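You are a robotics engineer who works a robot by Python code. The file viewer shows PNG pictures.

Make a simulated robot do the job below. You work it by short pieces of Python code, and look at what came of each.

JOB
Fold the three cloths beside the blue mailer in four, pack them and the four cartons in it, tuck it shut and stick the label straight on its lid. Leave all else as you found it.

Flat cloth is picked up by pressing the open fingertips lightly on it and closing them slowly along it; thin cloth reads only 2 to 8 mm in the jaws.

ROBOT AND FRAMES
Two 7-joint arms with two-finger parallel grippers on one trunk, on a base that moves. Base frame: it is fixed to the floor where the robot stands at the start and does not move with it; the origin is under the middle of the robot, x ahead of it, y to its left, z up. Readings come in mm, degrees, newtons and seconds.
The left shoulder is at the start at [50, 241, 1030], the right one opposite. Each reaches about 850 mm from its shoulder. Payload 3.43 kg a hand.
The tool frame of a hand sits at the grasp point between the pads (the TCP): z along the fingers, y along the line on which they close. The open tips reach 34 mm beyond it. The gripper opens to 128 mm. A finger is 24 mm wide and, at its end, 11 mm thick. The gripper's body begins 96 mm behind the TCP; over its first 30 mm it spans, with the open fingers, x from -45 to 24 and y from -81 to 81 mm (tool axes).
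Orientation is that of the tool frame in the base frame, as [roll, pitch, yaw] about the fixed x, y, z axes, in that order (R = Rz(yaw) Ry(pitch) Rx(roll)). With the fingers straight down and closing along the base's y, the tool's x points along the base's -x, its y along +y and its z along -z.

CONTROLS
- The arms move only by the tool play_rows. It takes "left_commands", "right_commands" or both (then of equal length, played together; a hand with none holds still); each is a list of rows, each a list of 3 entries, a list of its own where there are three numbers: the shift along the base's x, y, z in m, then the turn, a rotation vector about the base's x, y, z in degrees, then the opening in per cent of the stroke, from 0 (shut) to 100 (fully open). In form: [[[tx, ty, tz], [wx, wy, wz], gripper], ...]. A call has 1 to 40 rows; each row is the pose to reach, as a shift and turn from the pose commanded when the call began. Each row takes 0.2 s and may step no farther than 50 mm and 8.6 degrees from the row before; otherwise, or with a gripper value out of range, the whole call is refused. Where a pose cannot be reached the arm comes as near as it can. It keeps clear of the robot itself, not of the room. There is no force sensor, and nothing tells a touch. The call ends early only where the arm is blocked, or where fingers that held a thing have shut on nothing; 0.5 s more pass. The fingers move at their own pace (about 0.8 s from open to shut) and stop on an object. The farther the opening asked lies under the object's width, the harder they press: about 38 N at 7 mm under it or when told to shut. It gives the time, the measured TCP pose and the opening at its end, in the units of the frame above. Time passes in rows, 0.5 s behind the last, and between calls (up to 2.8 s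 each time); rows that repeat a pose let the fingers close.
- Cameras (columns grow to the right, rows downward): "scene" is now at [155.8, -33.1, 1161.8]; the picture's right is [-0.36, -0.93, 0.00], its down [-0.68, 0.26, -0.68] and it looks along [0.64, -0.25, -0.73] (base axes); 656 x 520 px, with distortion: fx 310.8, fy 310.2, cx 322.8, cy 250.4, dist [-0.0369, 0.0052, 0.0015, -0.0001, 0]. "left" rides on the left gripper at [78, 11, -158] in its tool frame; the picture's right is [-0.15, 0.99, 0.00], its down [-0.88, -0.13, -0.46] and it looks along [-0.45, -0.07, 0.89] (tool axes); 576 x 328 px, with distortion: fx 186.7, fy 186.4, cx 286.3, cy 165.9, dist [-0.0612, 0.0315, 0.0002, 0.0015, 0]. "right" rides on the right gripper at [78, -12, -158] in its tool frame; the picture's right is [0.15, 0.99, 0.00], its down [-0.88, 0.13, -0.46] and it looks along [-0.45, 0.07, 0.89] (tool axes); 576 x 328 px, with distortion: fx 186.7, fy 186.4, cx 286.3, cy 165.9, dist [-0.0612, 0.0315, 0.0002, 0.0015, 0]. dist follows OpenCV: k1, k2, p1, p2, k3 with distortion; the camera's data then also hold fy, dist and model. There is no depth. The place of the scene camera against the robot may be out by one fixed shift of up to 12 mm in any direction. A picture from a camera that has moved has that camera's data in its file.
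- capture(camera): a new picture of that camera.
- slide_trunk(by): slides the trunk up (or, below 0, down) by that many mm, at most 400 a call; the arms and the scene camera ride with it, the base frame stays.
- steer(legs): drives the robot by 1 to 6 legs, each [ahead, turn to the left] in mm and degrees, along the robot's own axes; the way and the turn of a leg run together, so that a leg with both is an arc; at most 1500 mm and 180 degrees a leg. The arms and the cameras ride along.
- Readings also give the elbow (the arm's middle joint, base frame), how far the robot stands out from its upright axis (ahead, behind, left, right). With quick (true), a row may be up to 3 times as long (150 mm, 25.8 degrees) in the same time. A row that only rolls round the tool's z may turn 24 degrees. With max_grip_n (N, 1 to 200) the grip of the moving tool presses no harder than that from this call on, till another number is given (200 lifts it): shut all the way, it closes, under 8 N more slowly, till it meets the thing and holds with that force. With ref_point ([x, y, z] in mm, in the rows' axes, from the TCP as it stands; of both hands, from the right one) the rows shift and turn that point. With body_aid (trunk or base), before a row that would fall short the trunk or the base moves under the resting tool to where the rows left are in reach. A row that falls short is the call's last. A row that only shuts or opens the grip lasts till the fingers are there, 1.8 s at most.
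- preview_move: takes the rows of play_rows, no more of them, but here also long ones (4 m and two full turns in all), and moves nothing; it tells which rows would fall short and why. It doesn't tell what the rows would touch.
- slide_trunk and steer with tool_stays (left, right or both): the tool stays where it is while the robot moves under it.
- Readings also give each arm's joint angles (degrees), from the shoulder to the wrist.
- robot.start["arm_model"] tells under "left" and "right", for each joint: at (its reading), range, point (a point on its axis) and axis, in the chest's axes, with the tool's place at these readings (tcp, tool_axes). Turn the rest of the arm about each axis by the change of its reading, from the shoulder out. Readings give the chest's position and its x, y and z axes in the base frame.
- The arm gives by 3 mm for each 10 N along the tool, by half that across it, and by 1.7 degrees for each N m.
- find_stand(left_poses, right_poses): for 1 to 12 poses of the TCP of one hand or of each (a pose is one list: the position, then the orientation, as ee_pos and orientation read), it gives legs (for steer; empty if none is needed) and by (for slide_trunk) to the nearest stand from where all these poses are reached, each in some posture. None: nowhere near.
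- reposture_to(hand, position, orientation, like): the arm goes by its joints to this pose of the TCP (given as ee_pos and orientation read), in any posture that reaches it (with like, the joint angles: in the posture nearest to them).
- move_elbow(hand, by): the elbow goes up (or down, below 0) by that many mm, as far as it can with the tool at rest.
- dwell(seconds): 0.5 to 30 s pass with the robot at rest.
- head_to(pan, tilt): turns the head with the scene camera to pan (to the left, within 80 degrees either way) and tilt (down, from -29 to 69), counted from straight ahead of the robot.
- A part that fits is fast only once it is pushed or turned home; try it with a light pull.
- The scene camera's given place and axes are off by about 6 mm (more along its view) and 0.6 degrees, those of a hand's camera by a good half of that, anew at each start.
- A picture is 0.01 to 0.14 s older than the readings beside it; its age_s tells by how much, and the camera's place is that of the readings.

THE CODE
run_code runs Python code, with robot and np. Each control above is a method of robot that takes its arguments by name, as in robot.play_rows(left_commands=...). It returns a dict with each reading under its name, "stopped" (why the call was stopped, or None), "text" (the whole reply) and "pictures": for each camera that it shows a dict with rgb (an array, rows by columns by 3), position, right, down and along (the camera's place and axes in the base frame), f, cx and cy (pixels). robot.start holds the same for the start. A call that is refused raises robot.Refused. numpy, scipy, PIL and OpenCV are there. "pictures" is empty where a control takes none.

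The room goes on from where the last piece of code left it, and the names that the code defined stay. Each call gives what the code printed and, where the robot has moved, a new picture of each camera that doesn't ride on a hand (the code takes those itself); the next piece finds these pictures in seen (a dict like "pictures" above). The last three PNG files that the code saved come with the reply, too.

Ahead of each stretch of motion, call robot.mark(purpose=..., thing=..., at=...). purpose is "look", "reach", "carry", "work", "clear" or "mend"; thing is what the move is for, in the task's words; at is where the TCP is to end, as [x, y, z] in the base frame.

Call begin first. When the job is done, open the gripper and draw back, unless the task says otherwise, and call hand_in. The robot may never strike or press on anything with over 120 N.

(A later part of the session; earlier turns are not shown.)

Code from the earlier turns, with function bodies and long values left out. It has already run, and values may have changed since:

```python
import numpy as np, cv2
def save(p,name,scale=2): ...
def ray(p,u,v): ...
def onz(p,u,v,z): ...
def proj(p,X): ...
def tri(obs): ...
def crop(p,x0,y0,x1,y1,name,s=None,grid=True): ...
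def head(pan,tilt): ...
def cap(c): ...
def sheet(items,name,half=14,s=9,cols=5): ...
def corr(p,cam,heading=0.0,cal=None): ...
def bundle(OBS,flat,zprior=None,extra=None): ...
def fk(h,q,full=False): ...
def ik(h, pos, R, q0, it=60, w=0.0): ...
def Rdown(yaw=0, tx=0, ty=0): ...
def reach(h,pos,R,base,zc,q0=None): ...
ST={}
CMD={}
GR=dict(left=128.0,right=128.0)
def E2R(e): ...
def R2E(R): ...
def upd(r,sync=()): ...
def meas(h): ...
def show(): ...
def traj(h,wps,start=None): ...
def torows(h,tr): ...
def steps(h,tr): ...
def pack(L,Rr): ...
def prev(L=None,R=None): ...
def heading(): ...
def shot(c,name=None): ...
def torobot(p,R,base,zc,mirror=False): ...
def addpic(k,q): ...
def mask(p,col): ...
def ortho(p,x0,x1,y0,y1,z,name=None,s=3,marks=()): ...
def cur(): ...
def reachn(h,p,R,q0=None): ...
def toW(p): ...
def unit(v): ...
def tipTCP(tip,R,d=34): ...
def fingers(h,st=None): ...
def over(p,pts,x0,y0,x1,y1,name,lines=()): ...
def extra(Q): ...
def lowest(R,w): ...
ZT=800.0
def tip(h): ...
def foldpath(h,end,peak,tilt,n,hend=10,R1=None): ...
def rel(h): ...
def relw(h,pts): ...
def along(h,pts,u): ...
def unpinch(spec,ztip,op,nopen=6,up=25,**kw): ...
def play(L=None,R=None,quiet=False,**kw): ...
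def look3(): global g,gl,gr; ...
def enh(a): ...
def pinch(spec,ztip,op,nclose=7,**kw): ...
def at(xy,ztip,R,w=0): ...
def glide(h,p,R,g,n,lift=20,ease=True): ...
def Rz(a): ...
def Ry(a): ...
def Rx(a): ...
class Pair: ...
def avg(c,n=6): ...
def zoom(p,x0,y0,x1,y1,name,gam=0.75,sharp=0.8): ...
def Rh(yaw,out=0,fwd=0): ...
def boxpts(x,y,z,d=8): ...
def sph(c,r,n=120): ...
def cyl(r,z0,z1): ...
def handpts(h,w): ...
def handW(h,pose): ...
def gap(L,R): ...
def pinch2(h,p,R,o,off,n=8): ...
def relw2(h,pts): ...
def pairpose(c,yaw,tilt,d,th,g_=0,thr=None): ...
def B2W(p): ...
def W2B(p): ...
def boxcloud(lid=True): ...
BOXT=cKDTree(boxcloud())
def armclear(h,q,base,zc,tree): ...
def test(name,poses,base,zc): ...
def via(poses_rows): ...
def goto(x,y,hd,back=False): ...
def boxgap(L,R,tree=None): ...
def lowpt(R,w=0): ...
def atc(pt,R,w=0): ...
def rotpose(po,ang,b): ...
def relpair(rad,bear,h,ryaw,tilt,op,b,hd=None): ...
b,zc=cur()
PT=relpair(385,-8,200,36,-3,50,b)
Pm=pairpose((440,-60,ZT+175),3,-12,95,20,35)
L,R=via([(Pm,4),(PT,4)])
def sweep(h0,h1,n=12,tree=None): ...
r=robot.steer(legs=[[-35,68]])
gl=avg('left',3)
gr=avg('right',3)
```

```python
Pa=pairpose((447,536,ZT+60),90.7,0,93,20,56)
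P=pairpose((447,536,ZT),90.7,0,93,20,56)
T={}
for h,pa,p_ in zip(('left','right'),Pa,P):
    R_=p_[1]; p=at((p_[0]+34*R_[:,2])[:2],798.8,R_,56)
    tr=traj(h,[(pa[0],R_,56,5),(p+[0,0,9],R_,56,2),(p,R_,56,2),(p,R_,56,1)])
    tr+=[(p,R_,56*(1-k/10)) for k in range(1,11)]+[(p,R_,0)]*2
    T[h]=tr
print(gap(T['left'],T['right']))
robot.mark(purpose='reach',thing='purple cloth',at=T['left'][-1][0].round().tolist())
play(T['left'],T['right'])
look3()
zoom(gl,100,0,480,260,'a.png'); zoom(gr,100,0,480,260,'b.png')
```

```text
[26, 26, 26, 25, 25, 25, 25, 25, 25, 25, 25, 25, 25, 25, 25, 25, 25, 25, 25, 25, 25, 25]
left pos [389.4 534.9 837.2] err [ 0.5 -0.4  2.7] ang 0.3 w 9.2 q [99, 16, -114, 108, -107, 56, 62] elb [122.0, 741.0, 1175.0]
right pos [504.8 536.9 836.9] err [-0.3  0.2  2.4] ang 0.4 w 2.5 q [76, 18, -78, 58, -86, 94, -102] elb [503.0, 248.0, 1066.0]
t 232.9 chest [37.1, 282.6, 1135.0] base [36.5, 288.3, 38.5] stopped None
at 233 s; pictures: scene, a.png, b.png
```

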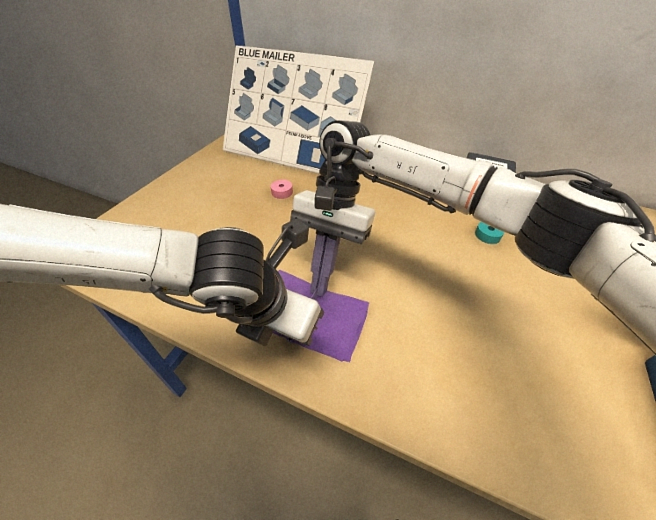

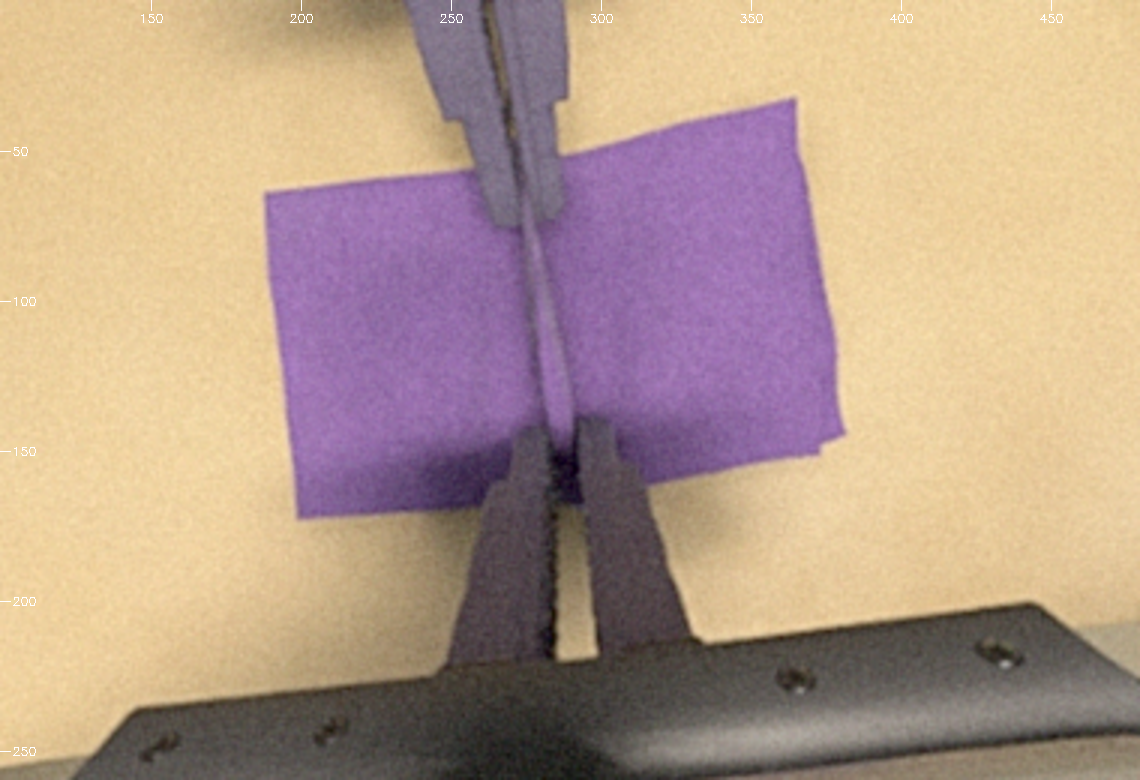

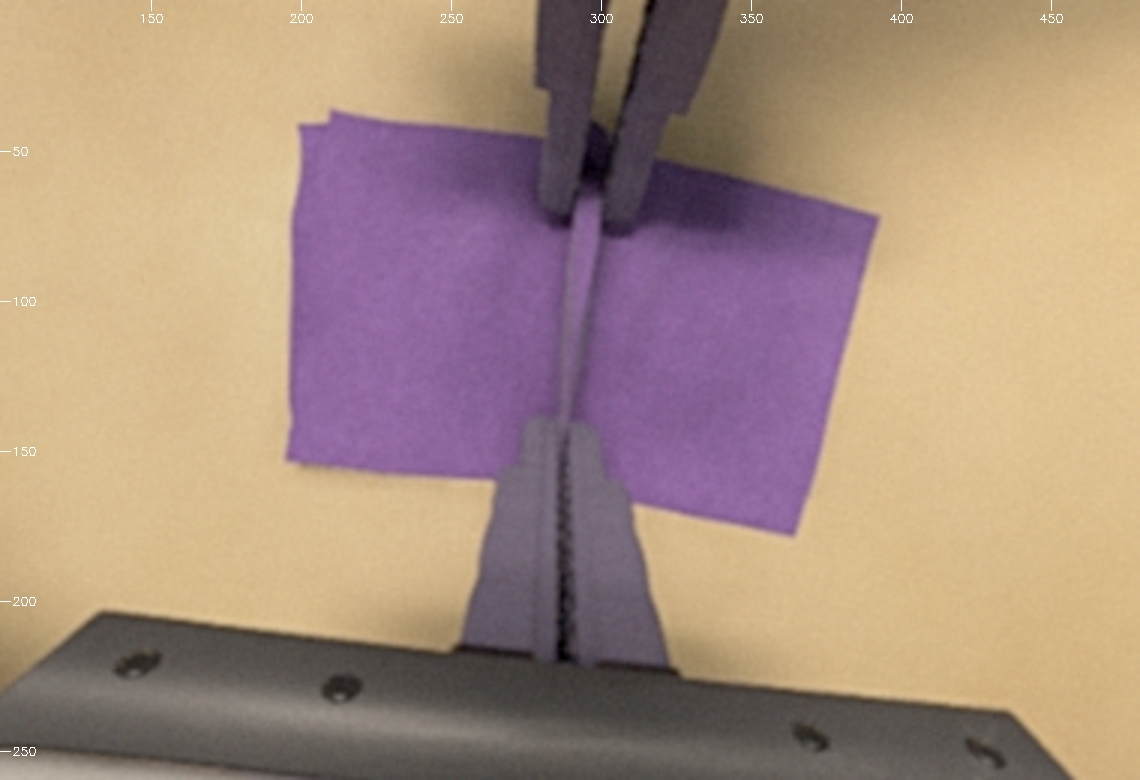

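```python
pr=Pair(0); print(pr.c,pr.yaw)
W=[(447,536,7,90.7,0,2),(447,536,30,90.7,0,3),(446,538,70,90.7,0,3),(444,552,92,90.7,0,2),(438,580,108,90,0,3),(428,592,135,88,0,3),(402,550,190,81,-2,4),(372,485,215,74.5,-3,4)]
L,R=pr.path(W); prev(L,R)
robot.mark(purpose='work',thing='purple cloth',at=L[-1][0].round().tolist())
play(L,R)
look3(); g=avg('scene',4)
zoom(g,220,200,460,400,'a.png'); zoom(gl,150,0,430,240,'b.png'); zoom(gr,150,0,430,240,'c.png')
def sweep2(leg,n=12,tree=None):
    tree=tree or BOXT; b,zc=cur(); p=np.array(b[:2]); hd=b[2]
    for k in range(n+1):
        s='%.0f'%hd
        for h in('left','right'):
            po=rotpose((*CMD[h],GR[h]),hd-b[2],b); po=(po[0]+[p[0]-b[0],p[1]-b[1],0],po[1],po[2])
            s+=f' | {h} arm {armclear(h,np.array(ST[h+"_joint angles"]),(p[0],p[1],hd),zc,tree)} hand {tree.query(handW(h,po))[0].min():.0f}'
        print(s,p.round())
        a=np.radians(hd+leg[1]/n/2); p=p+leg[0]/n*np.array([np.cos(a),np.sin(a)]); hd+=leg[1]/n
sweep2((45,-69))
```

```text
[447.         536.         802.56222158] 90.69999999999999
rows 24 {'left': (np.float64(20.4), np.float64(2.1)), 'right': (np.float64(23.2), np.float64(2.1))}
every row is in reach
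left pos [ 315.7  498.9 1046.6] err [ 0.2 -0.  -0.3] ang 0.2 w 9.0 q [122, 25, -93, 121, -76, 72, 43] elb [50.0, 744.0, 1286.0]
right pos [ 427.1  467.5 1046.7] err [-0.5 -0.4 -0.2] ang 0.3 w 2.5 q [90, 35, -65, 97, -70, 102, -58] elb [535.0, 164.0, 1141.0]
t 238.3 chest [37.5, 283.3, 1134.4] base [36.5, 288.4, 38.5] stopped None
38 | left arm 557 hand 480 | right arm 67 hand 341 [ 38. 283.]
33 | left arm 529 hand 452 | right arm 41 hand 300 [ 41. 285.]
27 | left arm 500 hand 421 | right arm 37 hand 261 [ 44. 287.]
21 | left arm 471 hand 389 | right arm 54 hand 224 [ 47. 289.]
15 | left arm 442 hand 354 | right arm 68 hand 193 [ 51. 290.]
10 | left arm 414 hand 320 | right arm 82 hand 155 [ 54. 291.]
4 | left arm 386 hand 288 | right arm 93 hand 124 [ 58. 291.]
-2 | left arm 360 hand 257 | right arm 104 hand 98 [ 62. 291.]
-8 | left arm 336 hand 229 | right arm 112 hand 87 [ 66. 291.]
-13 | left arm 315 hand 207 | right arm 121 hand 69 [ 69. 290.]
-19 | left arm 297 hand 193 | right arm 137 hand 77 [ 73. 289.]
-25 | left arm 283 hand 176 | right arm 163 hand 98 [ 76. 288.]
-31 | left arm 273 hand 161 | right arm 193 hand 125 [ 80. 286.]
at 238 s; pictures: scene, a.png, b.png, c.png
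```

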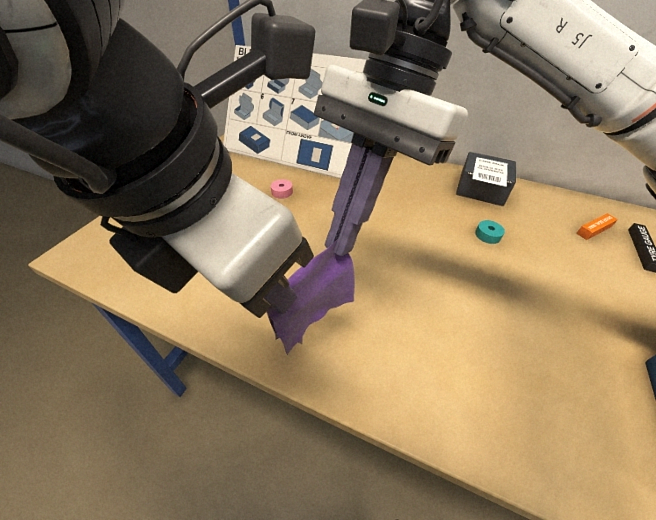

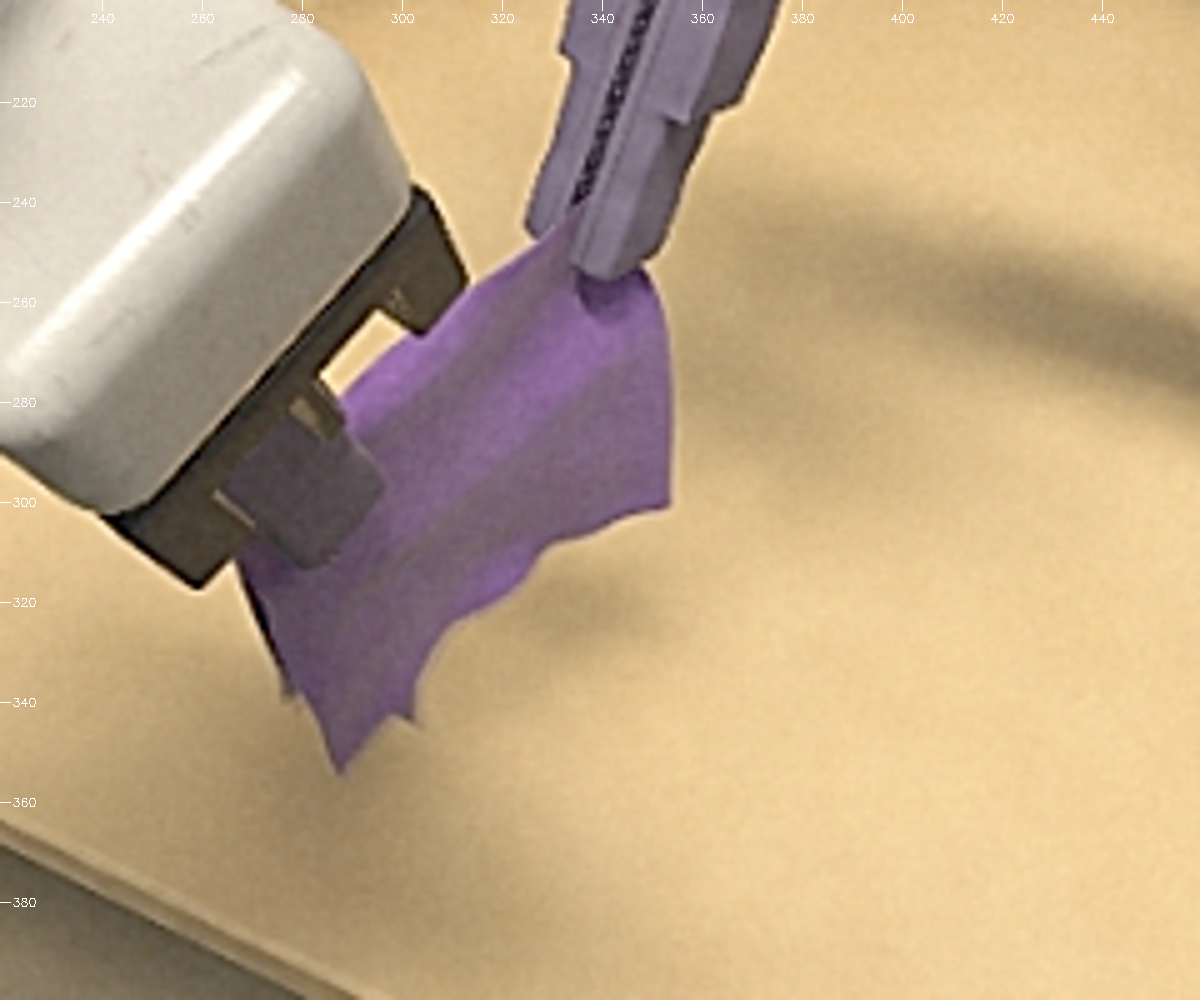

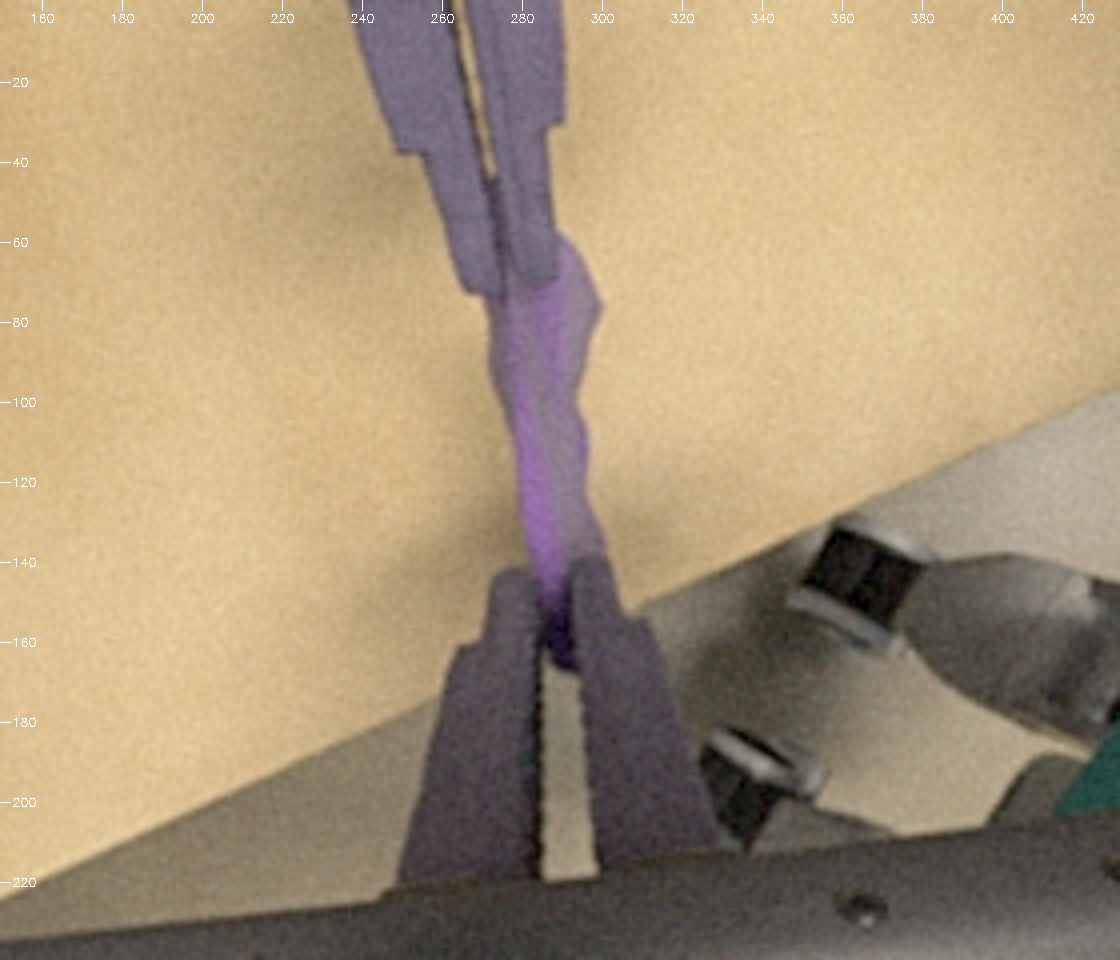

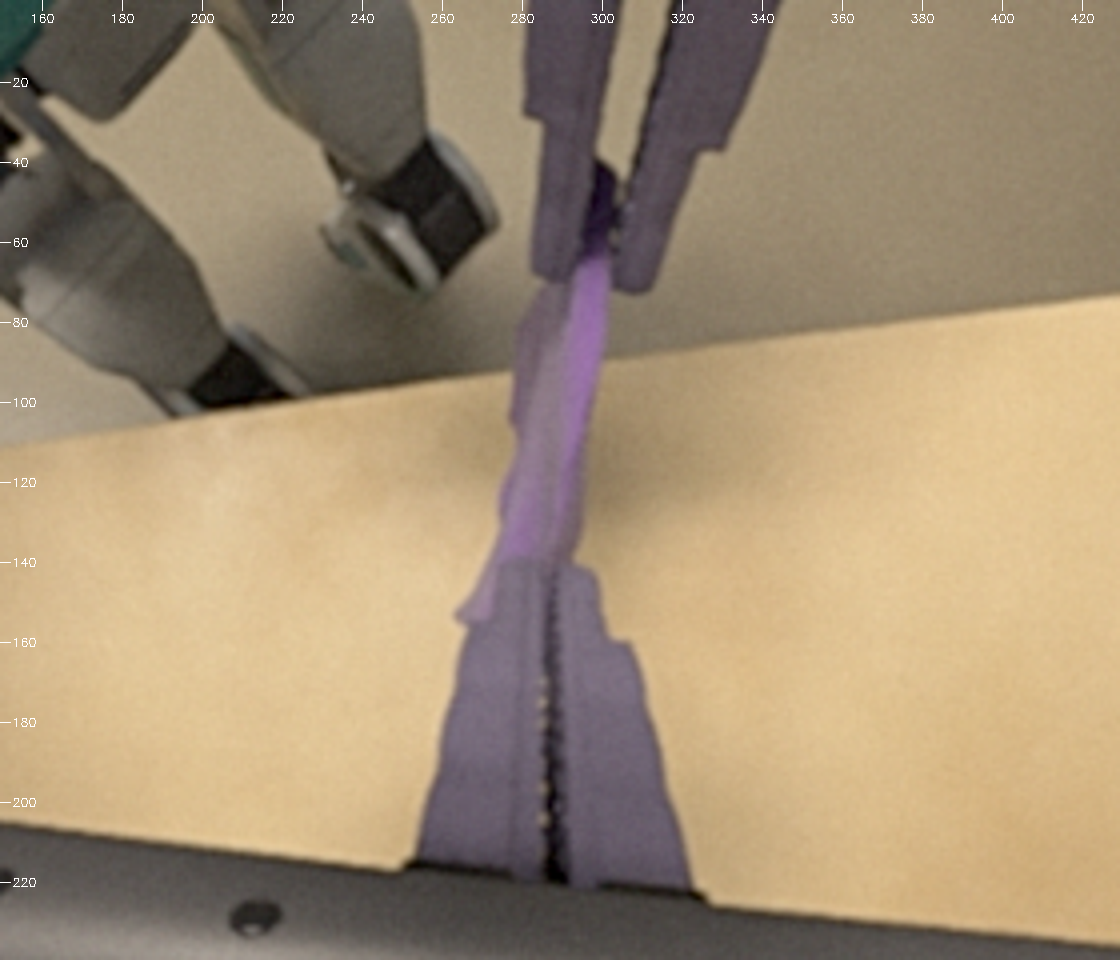

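```python
robot.mark(purpose='carry',thing='purple cloth',at=[375,100,1047])
r=robot.steer(legs=[[45,-70.5]]); upd(r,sync=('left','right')); show()
pr=Pair(-3); print(pr.c,pr.yaw)
W=[(415,-60,212,2,-4,4),(436,-150,195,1,-2,3),(432,-156,150,1,2,2)]
L,R=pr.path(W); print(boxgap(L,R)); 
robot.mark(purpose='carry',thing='purple cloth',at=L[-1][0].round().tolist())
play(L,R)
look3(); g=avg('scene',4)
zoom(g,260,150,460,330,'a.png'); zoom(gl,150,0,430,240,'b.png'); zoom(gr,150,0,430,240,'c.png')
```

```text
left pos [ 370.5   85.5 1046.8] err [0. 0. 0.] ang 0.0 w 2.1 q [122, 25, -93, 121, -76, 72, 42] elb [524.0, 414.0, 1285.0]
right pos [ 374.9  -30.1 1046.2] err [0. 0. 0.] ang 0.0 w 2.5 q [90, 35, -65, 97, -70, 102, -58] elb [118.0, -225.0, 1141.0]
t 242.2 chest [80.2, 284.6, 1134.5] base [81.6, 287.4, -34.0] stopped None
[ 374.41454648   27.7366053  1014.57478857] 2.22469081135695
[[143, 135, 126, 120, 107, 96, 91, 88, 64], [125, 124, 121, 114, 105, 97, 93, 90, 63]]
left pos [432.  -98.3 981.7] err [-0.1 -0.2 -0.5] ang 0.1 w 2.1 q [104, 1, -97, 74, -78, 68, 17] elb [498.0, 277.0, 1210.0]
right pos [ 434.  -213.8  981.8] err [-0.  -0.   0.1] ang 0.3 w 2.5 q [91, 26, -75, 46, -81, 108, -100] elb [161.0, -201.0, 1146.0]
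t 244.6 chest [80.5, 284.6, 1135.1] base [81.6, 287.4, -34.0] stopped None
at 245 s; pictures: scene, a.png, b.png, c.png
```

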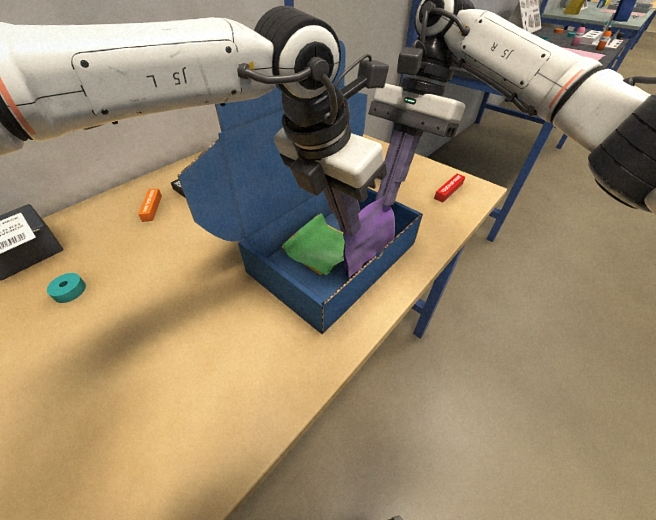

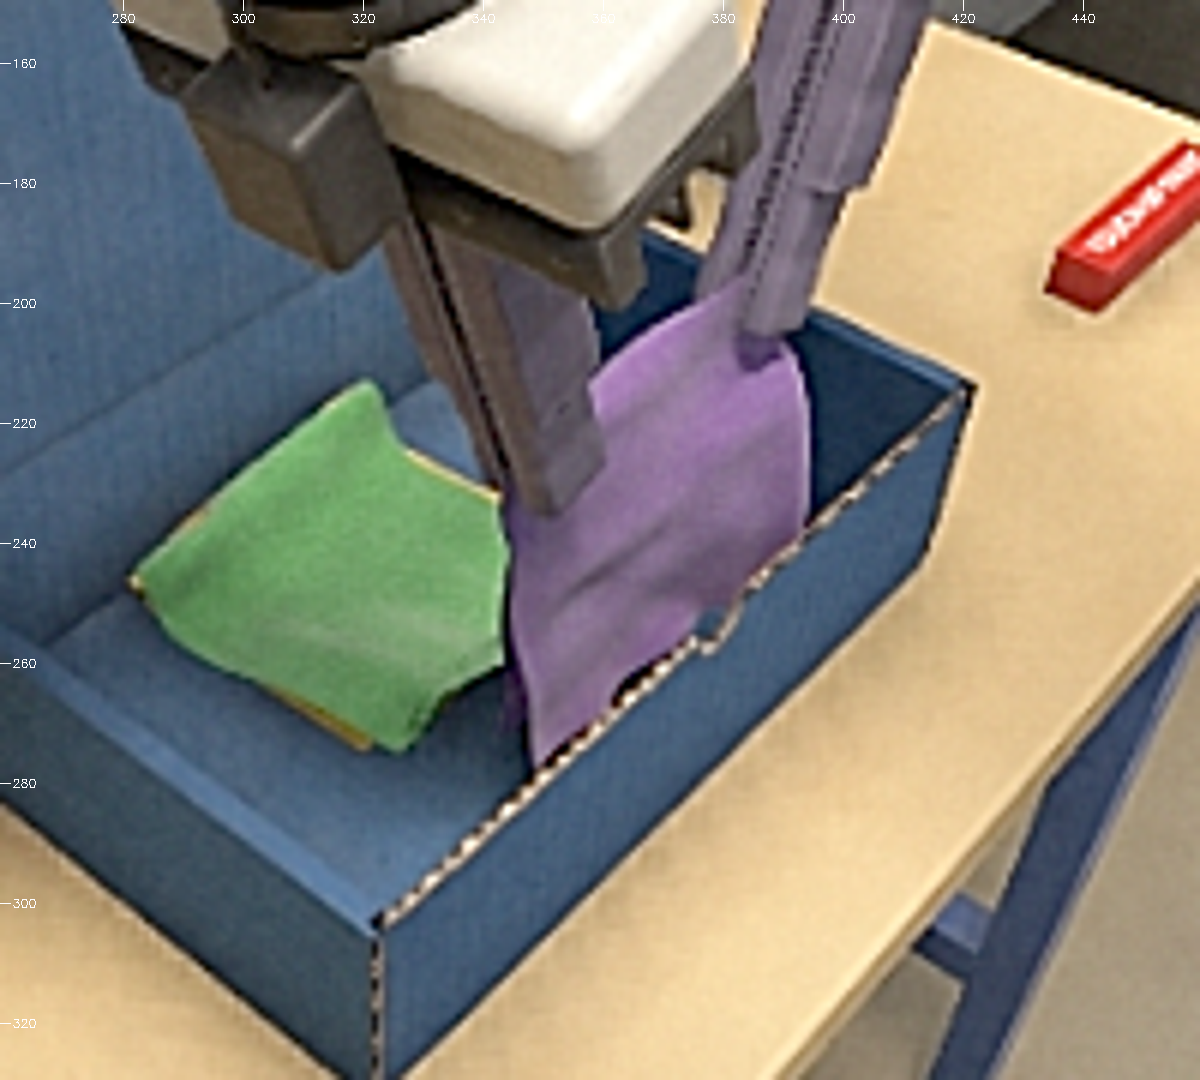

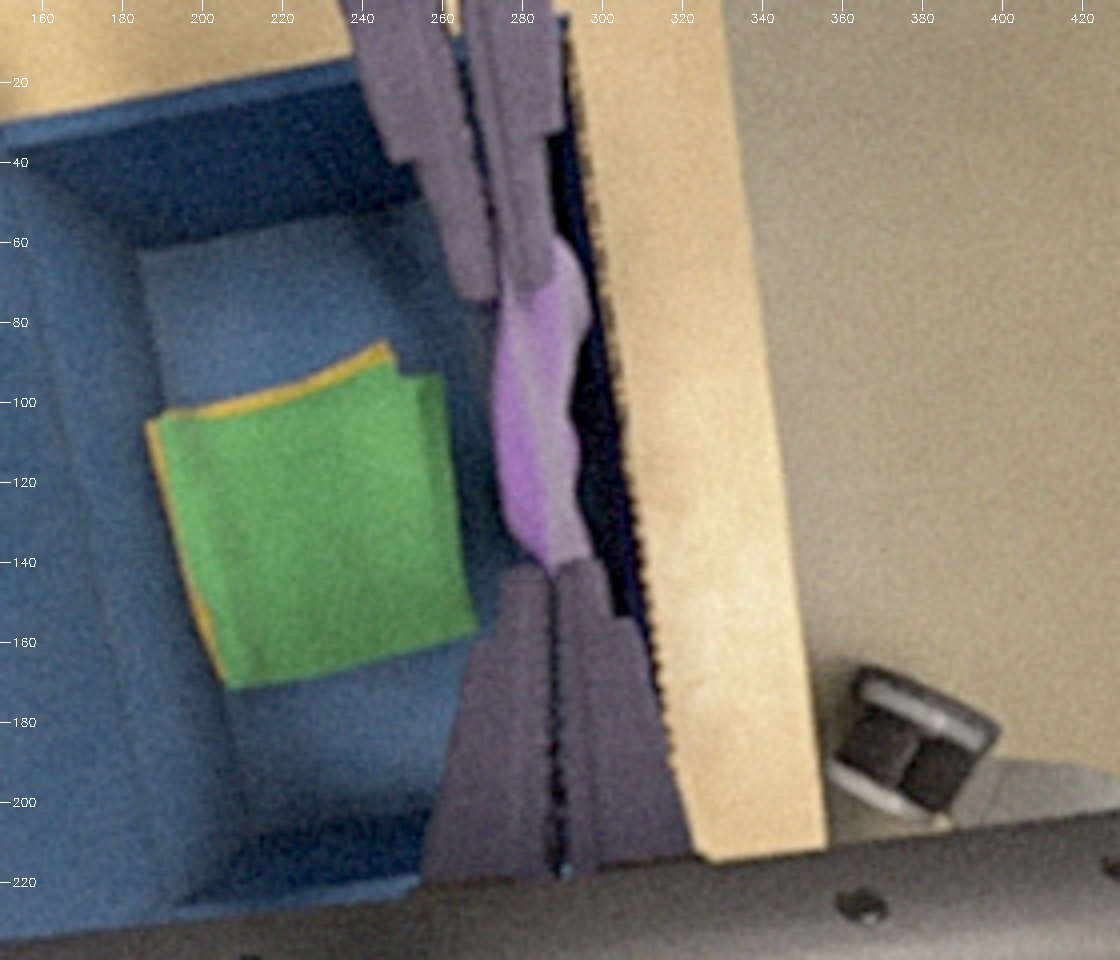

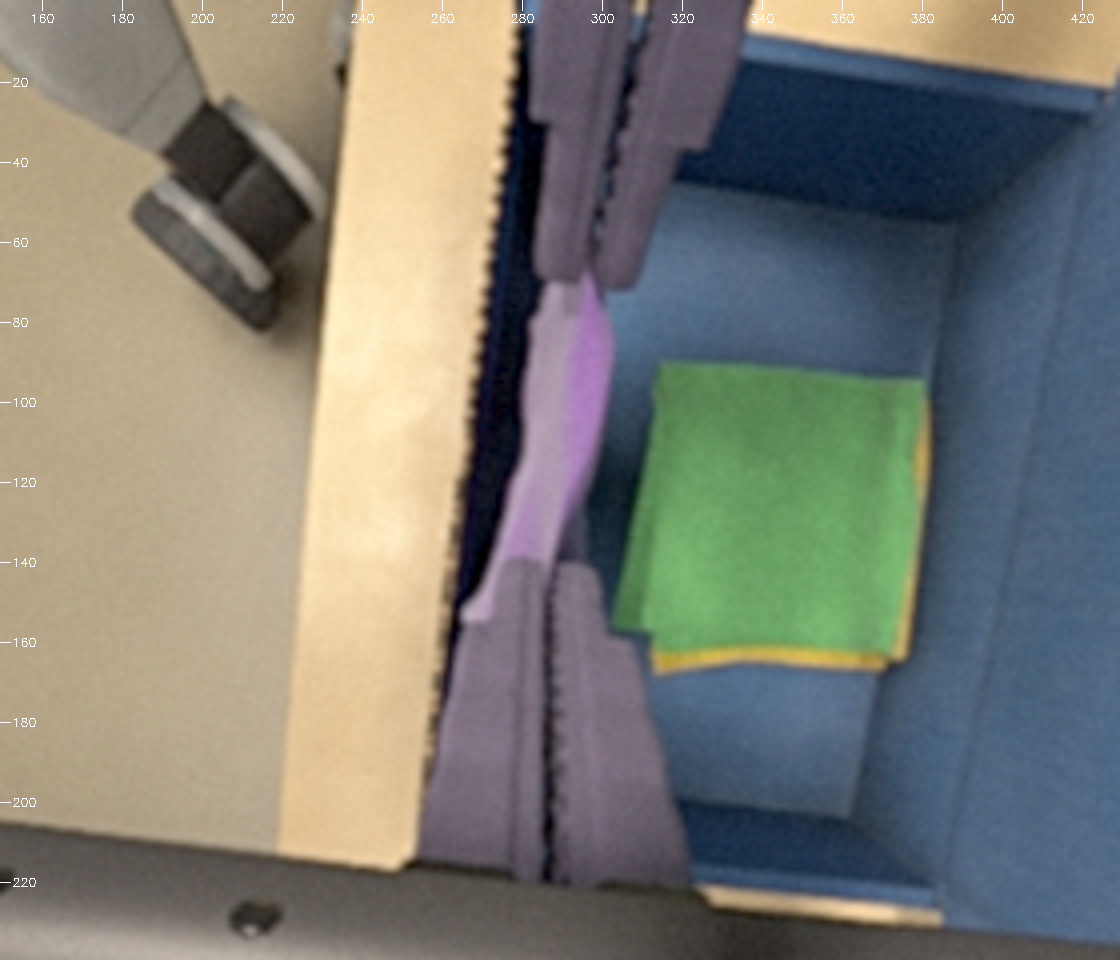

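```python
print(tri([(gl,190,104),(gr,374,163),(g,321,213)]),tri([(gl,207,171),(gr,380,94),(g,283,246)]))
pr=Pair(2)
W=[(431,-156,128,1,4,2),(441,-156,112,1,5,2),(466,-156,101,1,1,2),(497,-156,83,1,-7,2),(526,-156,70,1,-15,2),(547,-156,52,1,-23,2),(557,-156,33,1,-28,2)]
L,R=pr.path(W); print(boxgap(L,R))
robot.mark(purpose='carry',thing='purple cloth',at=L[-1][0].round().tolist())
play(L,R)
look3(); g=avg('scene',4)
zoom(g,260,150,460,330,'a.png'); zoom(gl,150,0,430,240,'b.png'); zoom(gr,150,0,430,240,'c.png')
```

```text
(array([ 587.9, -206.6,  844.7]), [2.2, 2.2, 0.3]) (array([583. , -88.9, 829.8]), [0.6, 0.2, 0.8])
[[53, 43, 37, 36, 42, 51, 46, 41, 34, 30, 27, 27, 28, 28], [52, 42, 36, 35, 41, 52, 48, 42, 36, 31, 29, 28, 29, 25]]
left pos [540.5 -98.2 861.4] err [-0.3  0.2 -0.1] ang 0.2 w 2.1 q [100, -5, -119, 73, -108, 57, 29] elb [485.0, 252.0, 1177.0]
right pos [ 543.2 -213.9  861.9] err [0.1 0.2 1. ] ang 0.2 w 2.5 q [74, 25, -69, 45, -81, 71, -118] elb [158.0, -193.0, 1064.0]
t 248.0 chest [80.3, 284.9, 1134.9] base [81.6, 287.4, -34.0] stopped None
at 248 s; pictures: scene, a.png, b.png, c.png
```

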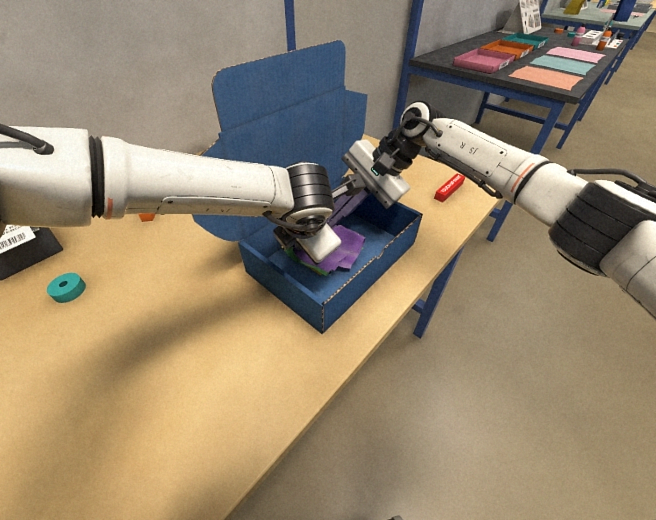

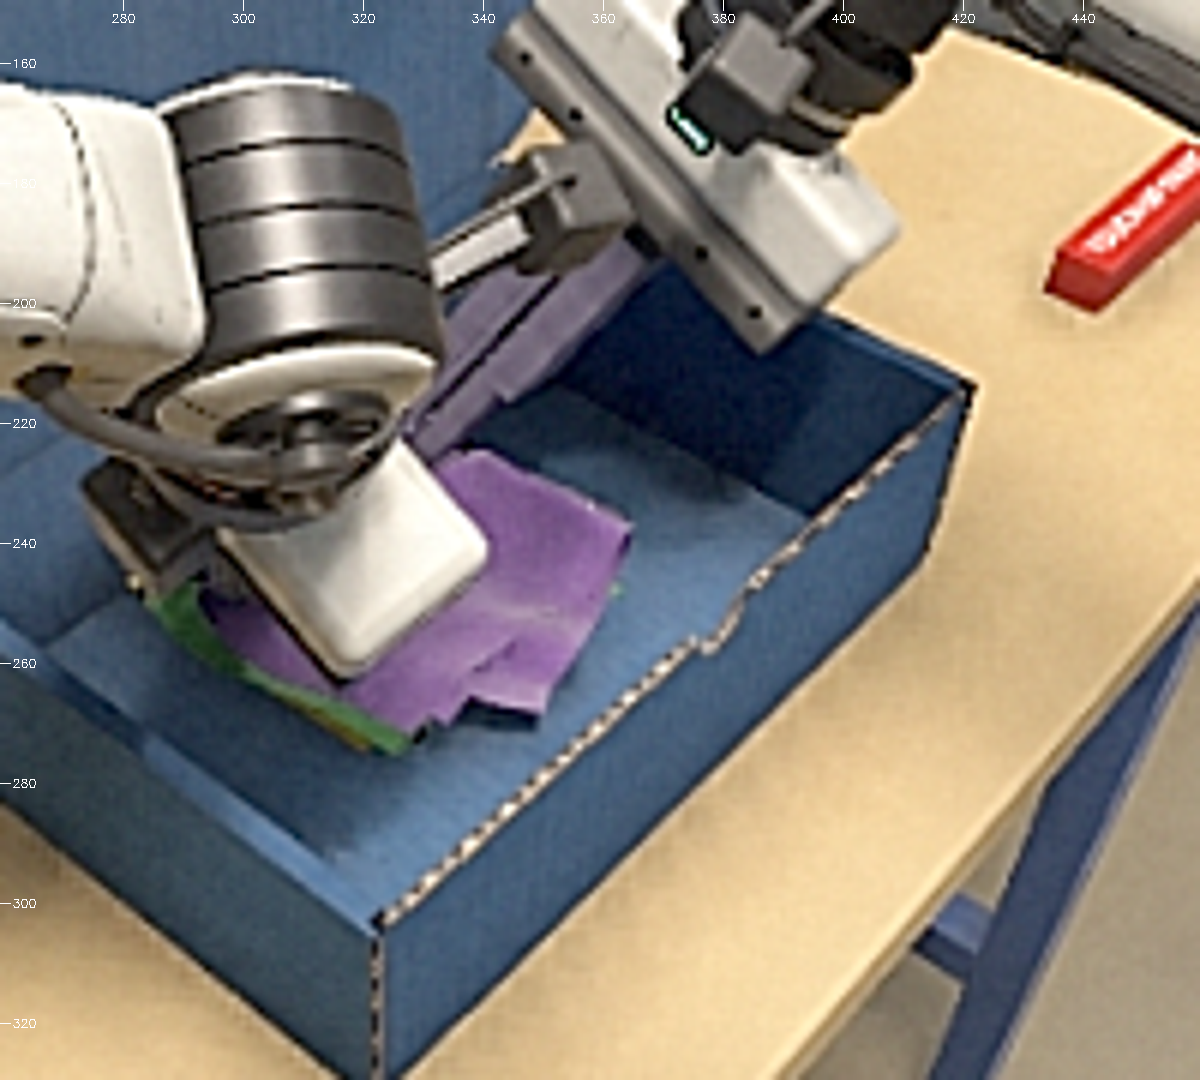

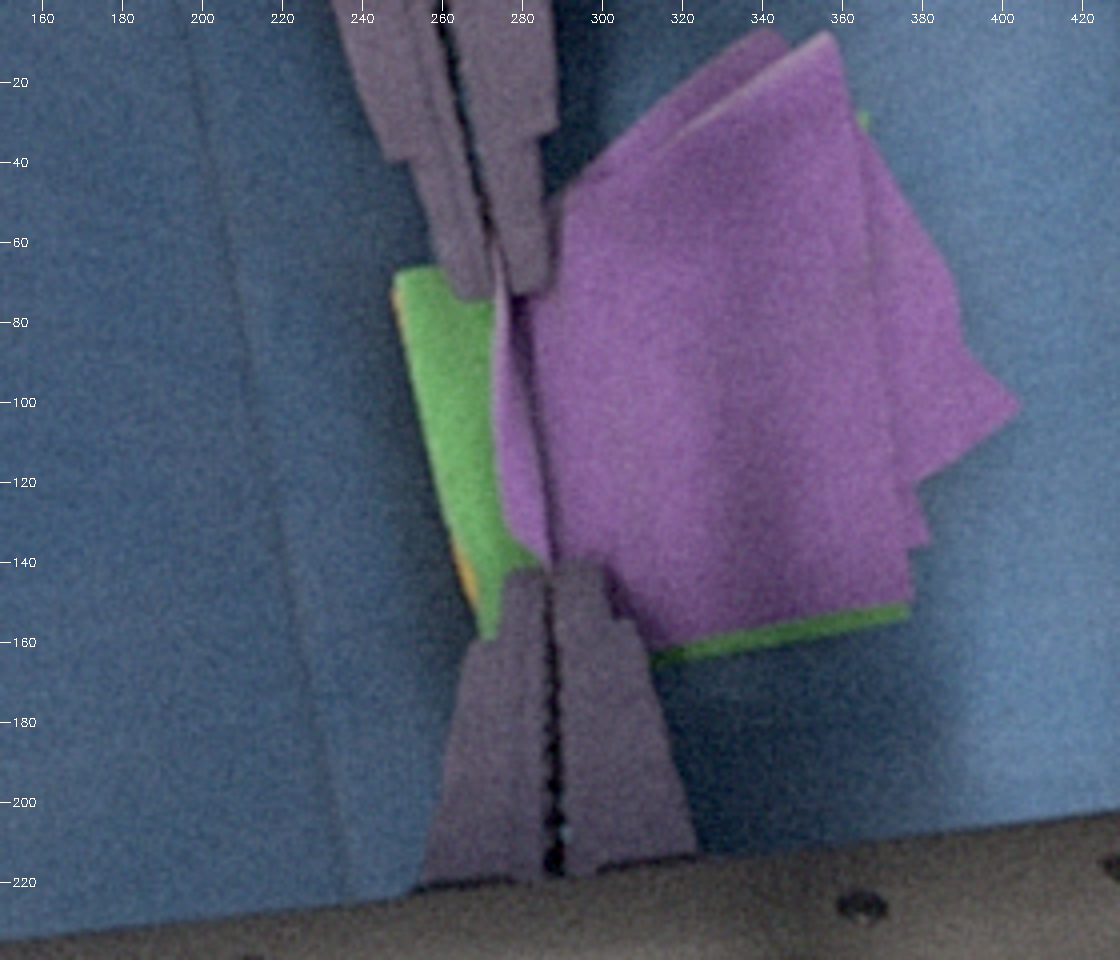

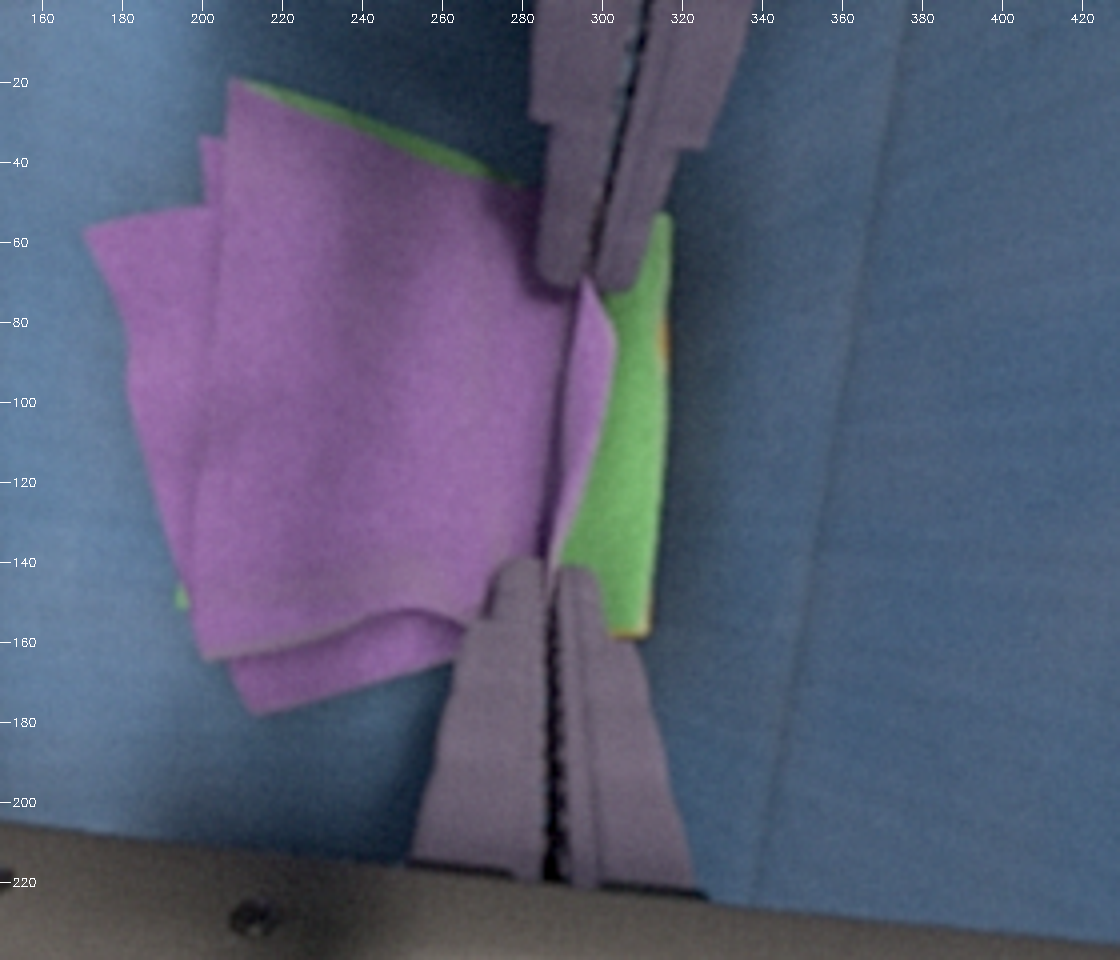

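```python
for n,a,b_ in [('top-left',(377,150),(207,19)),('2nd',(381.5,135),(199.5,33)),('3rd',(404,101),(171,57)),('top-right',(356,7),(201,164)),('low-right',(341,6),(213,178))]:
    print(n,tri([(gl,*a),(gr,*b_)]))
print(tip('left'),tip('right'))
gl=avg('left',6);gr=avg('right',6);g=avg('scene',10)
zoom(g,280,215,375,285,'a.png',gam=0.6)
ortho(gl,420,620,-260,-60,825,'b.png',s=4);ortho(gr,420,620,-260,-60,825,'c.png',s=4)
```

```text
top-left (array([ 468.2, -100.5,  822.1]), [0.3, 0.3])
2nd (array([ 463.5, -113.8,  822. ]), [0.2, 0.2])
3rd (array([ 444.5, -140. ,  821.5]), [0.0, 0.0])
top-right (array([ 475.3, -226.2,  825.2]), [0.3, 0.3])
low-right (array([ 490.8, -243.3,  808. ]), [0.3, 0.3])
[ 556.03882127 -109.73671144  833.26608911] [ 557.96117873 -202.26328856  832.73391089]
at 248 s; pictures: a.png, b.png, c.png
```

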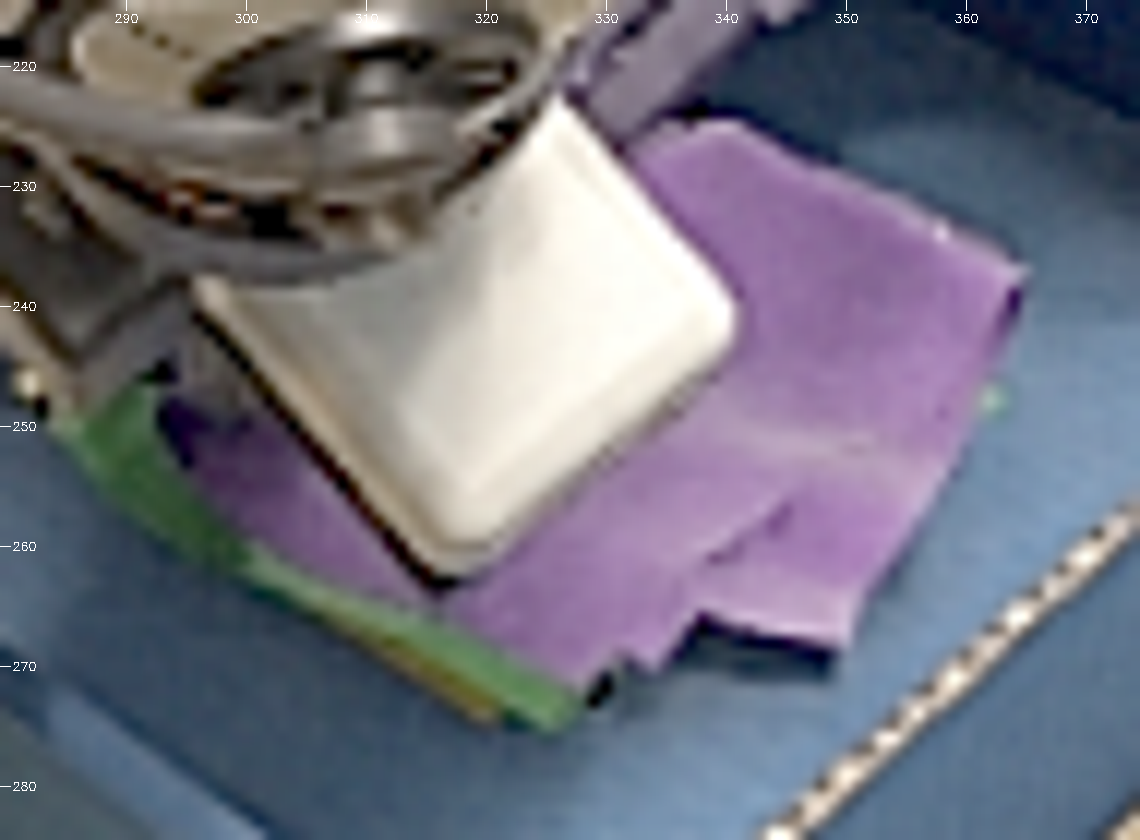

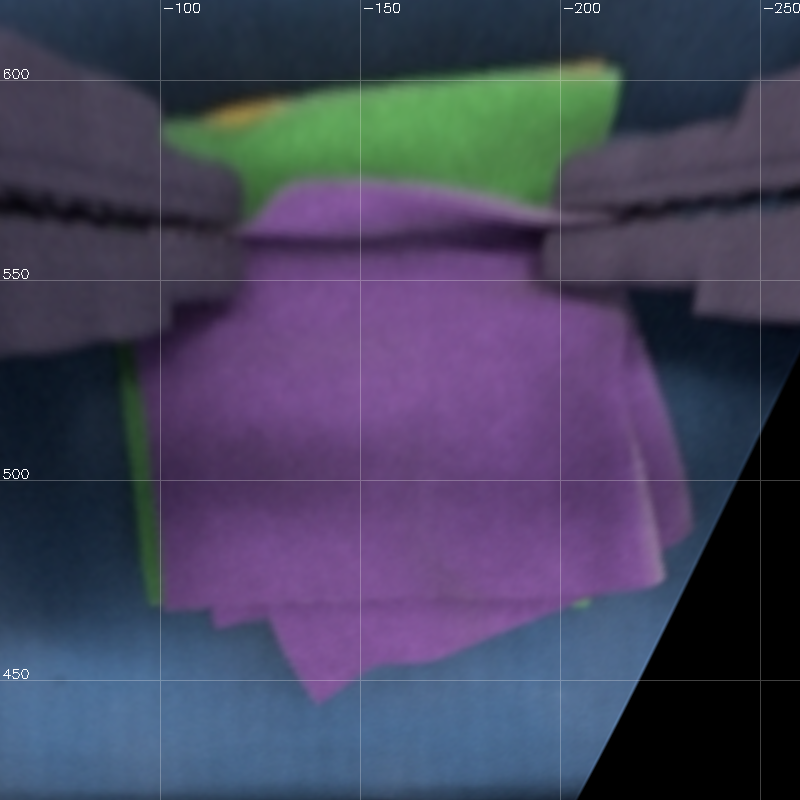

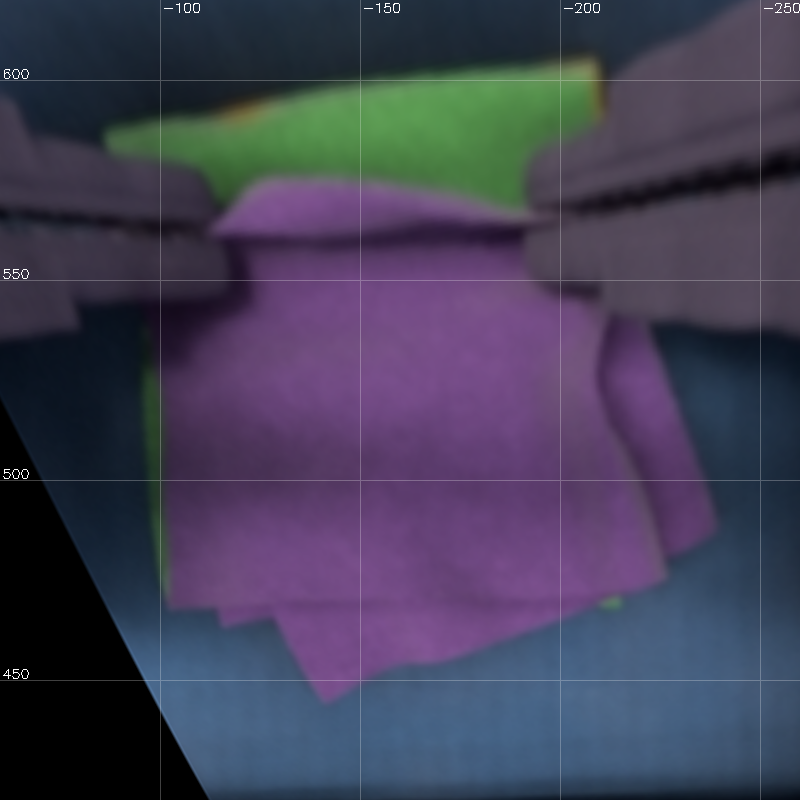

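```python
pr=Pair(-28)
W=[(545,-156,60,1,-23,2),(516,-152,100,1,-14,3),(482,-144,135,1,-6,2),(445,-132,155,1,0,3)]
L,R=pr.path(W); print(boxgap(L,R))
robot.mark(purpose='mend',thing='purple cloth',at=L[-1][0].round().tolist())
play(L,R)
gl=avg('left',4);gr=avg('right',4); g=avg('scene',8)
zoom(g,270,180,410,310,'a.png',gam=0.6); zoom(gl,170,20,370,200,'b.png',gam=0.6); zoom(gr,210,20,410,200,'c.png',gam=0.6)
```

```text
[[28, 29, 30, 33, 36, 44, 51, 58, 65, 73], [30, 31, 32, 35, 39, 46, 55, 63, 71, 72]]
left pos [444.4 -73.6 987.8] err [0.3 0.5 0.6] ang 0.2 w 2.1 q [106, 6, -98, 80, -79, 68, 19] elb [510.0, 300.0, 1220.0]
right pos [ 445.3 -190.   986.9] err [-0.5 -0.2  0.1] ang 0.2 w 2.5 q [91, 26, -74, 51, -79, 106, -96] elb [160.0, -201.0, 1145.0]
t 250.5 chest [80.5, 284.8, 1134.9] base [81.6, 287.4, -34.0] stopped None
at 251 s; pictures: scene, a.png, b.png, c.png
```

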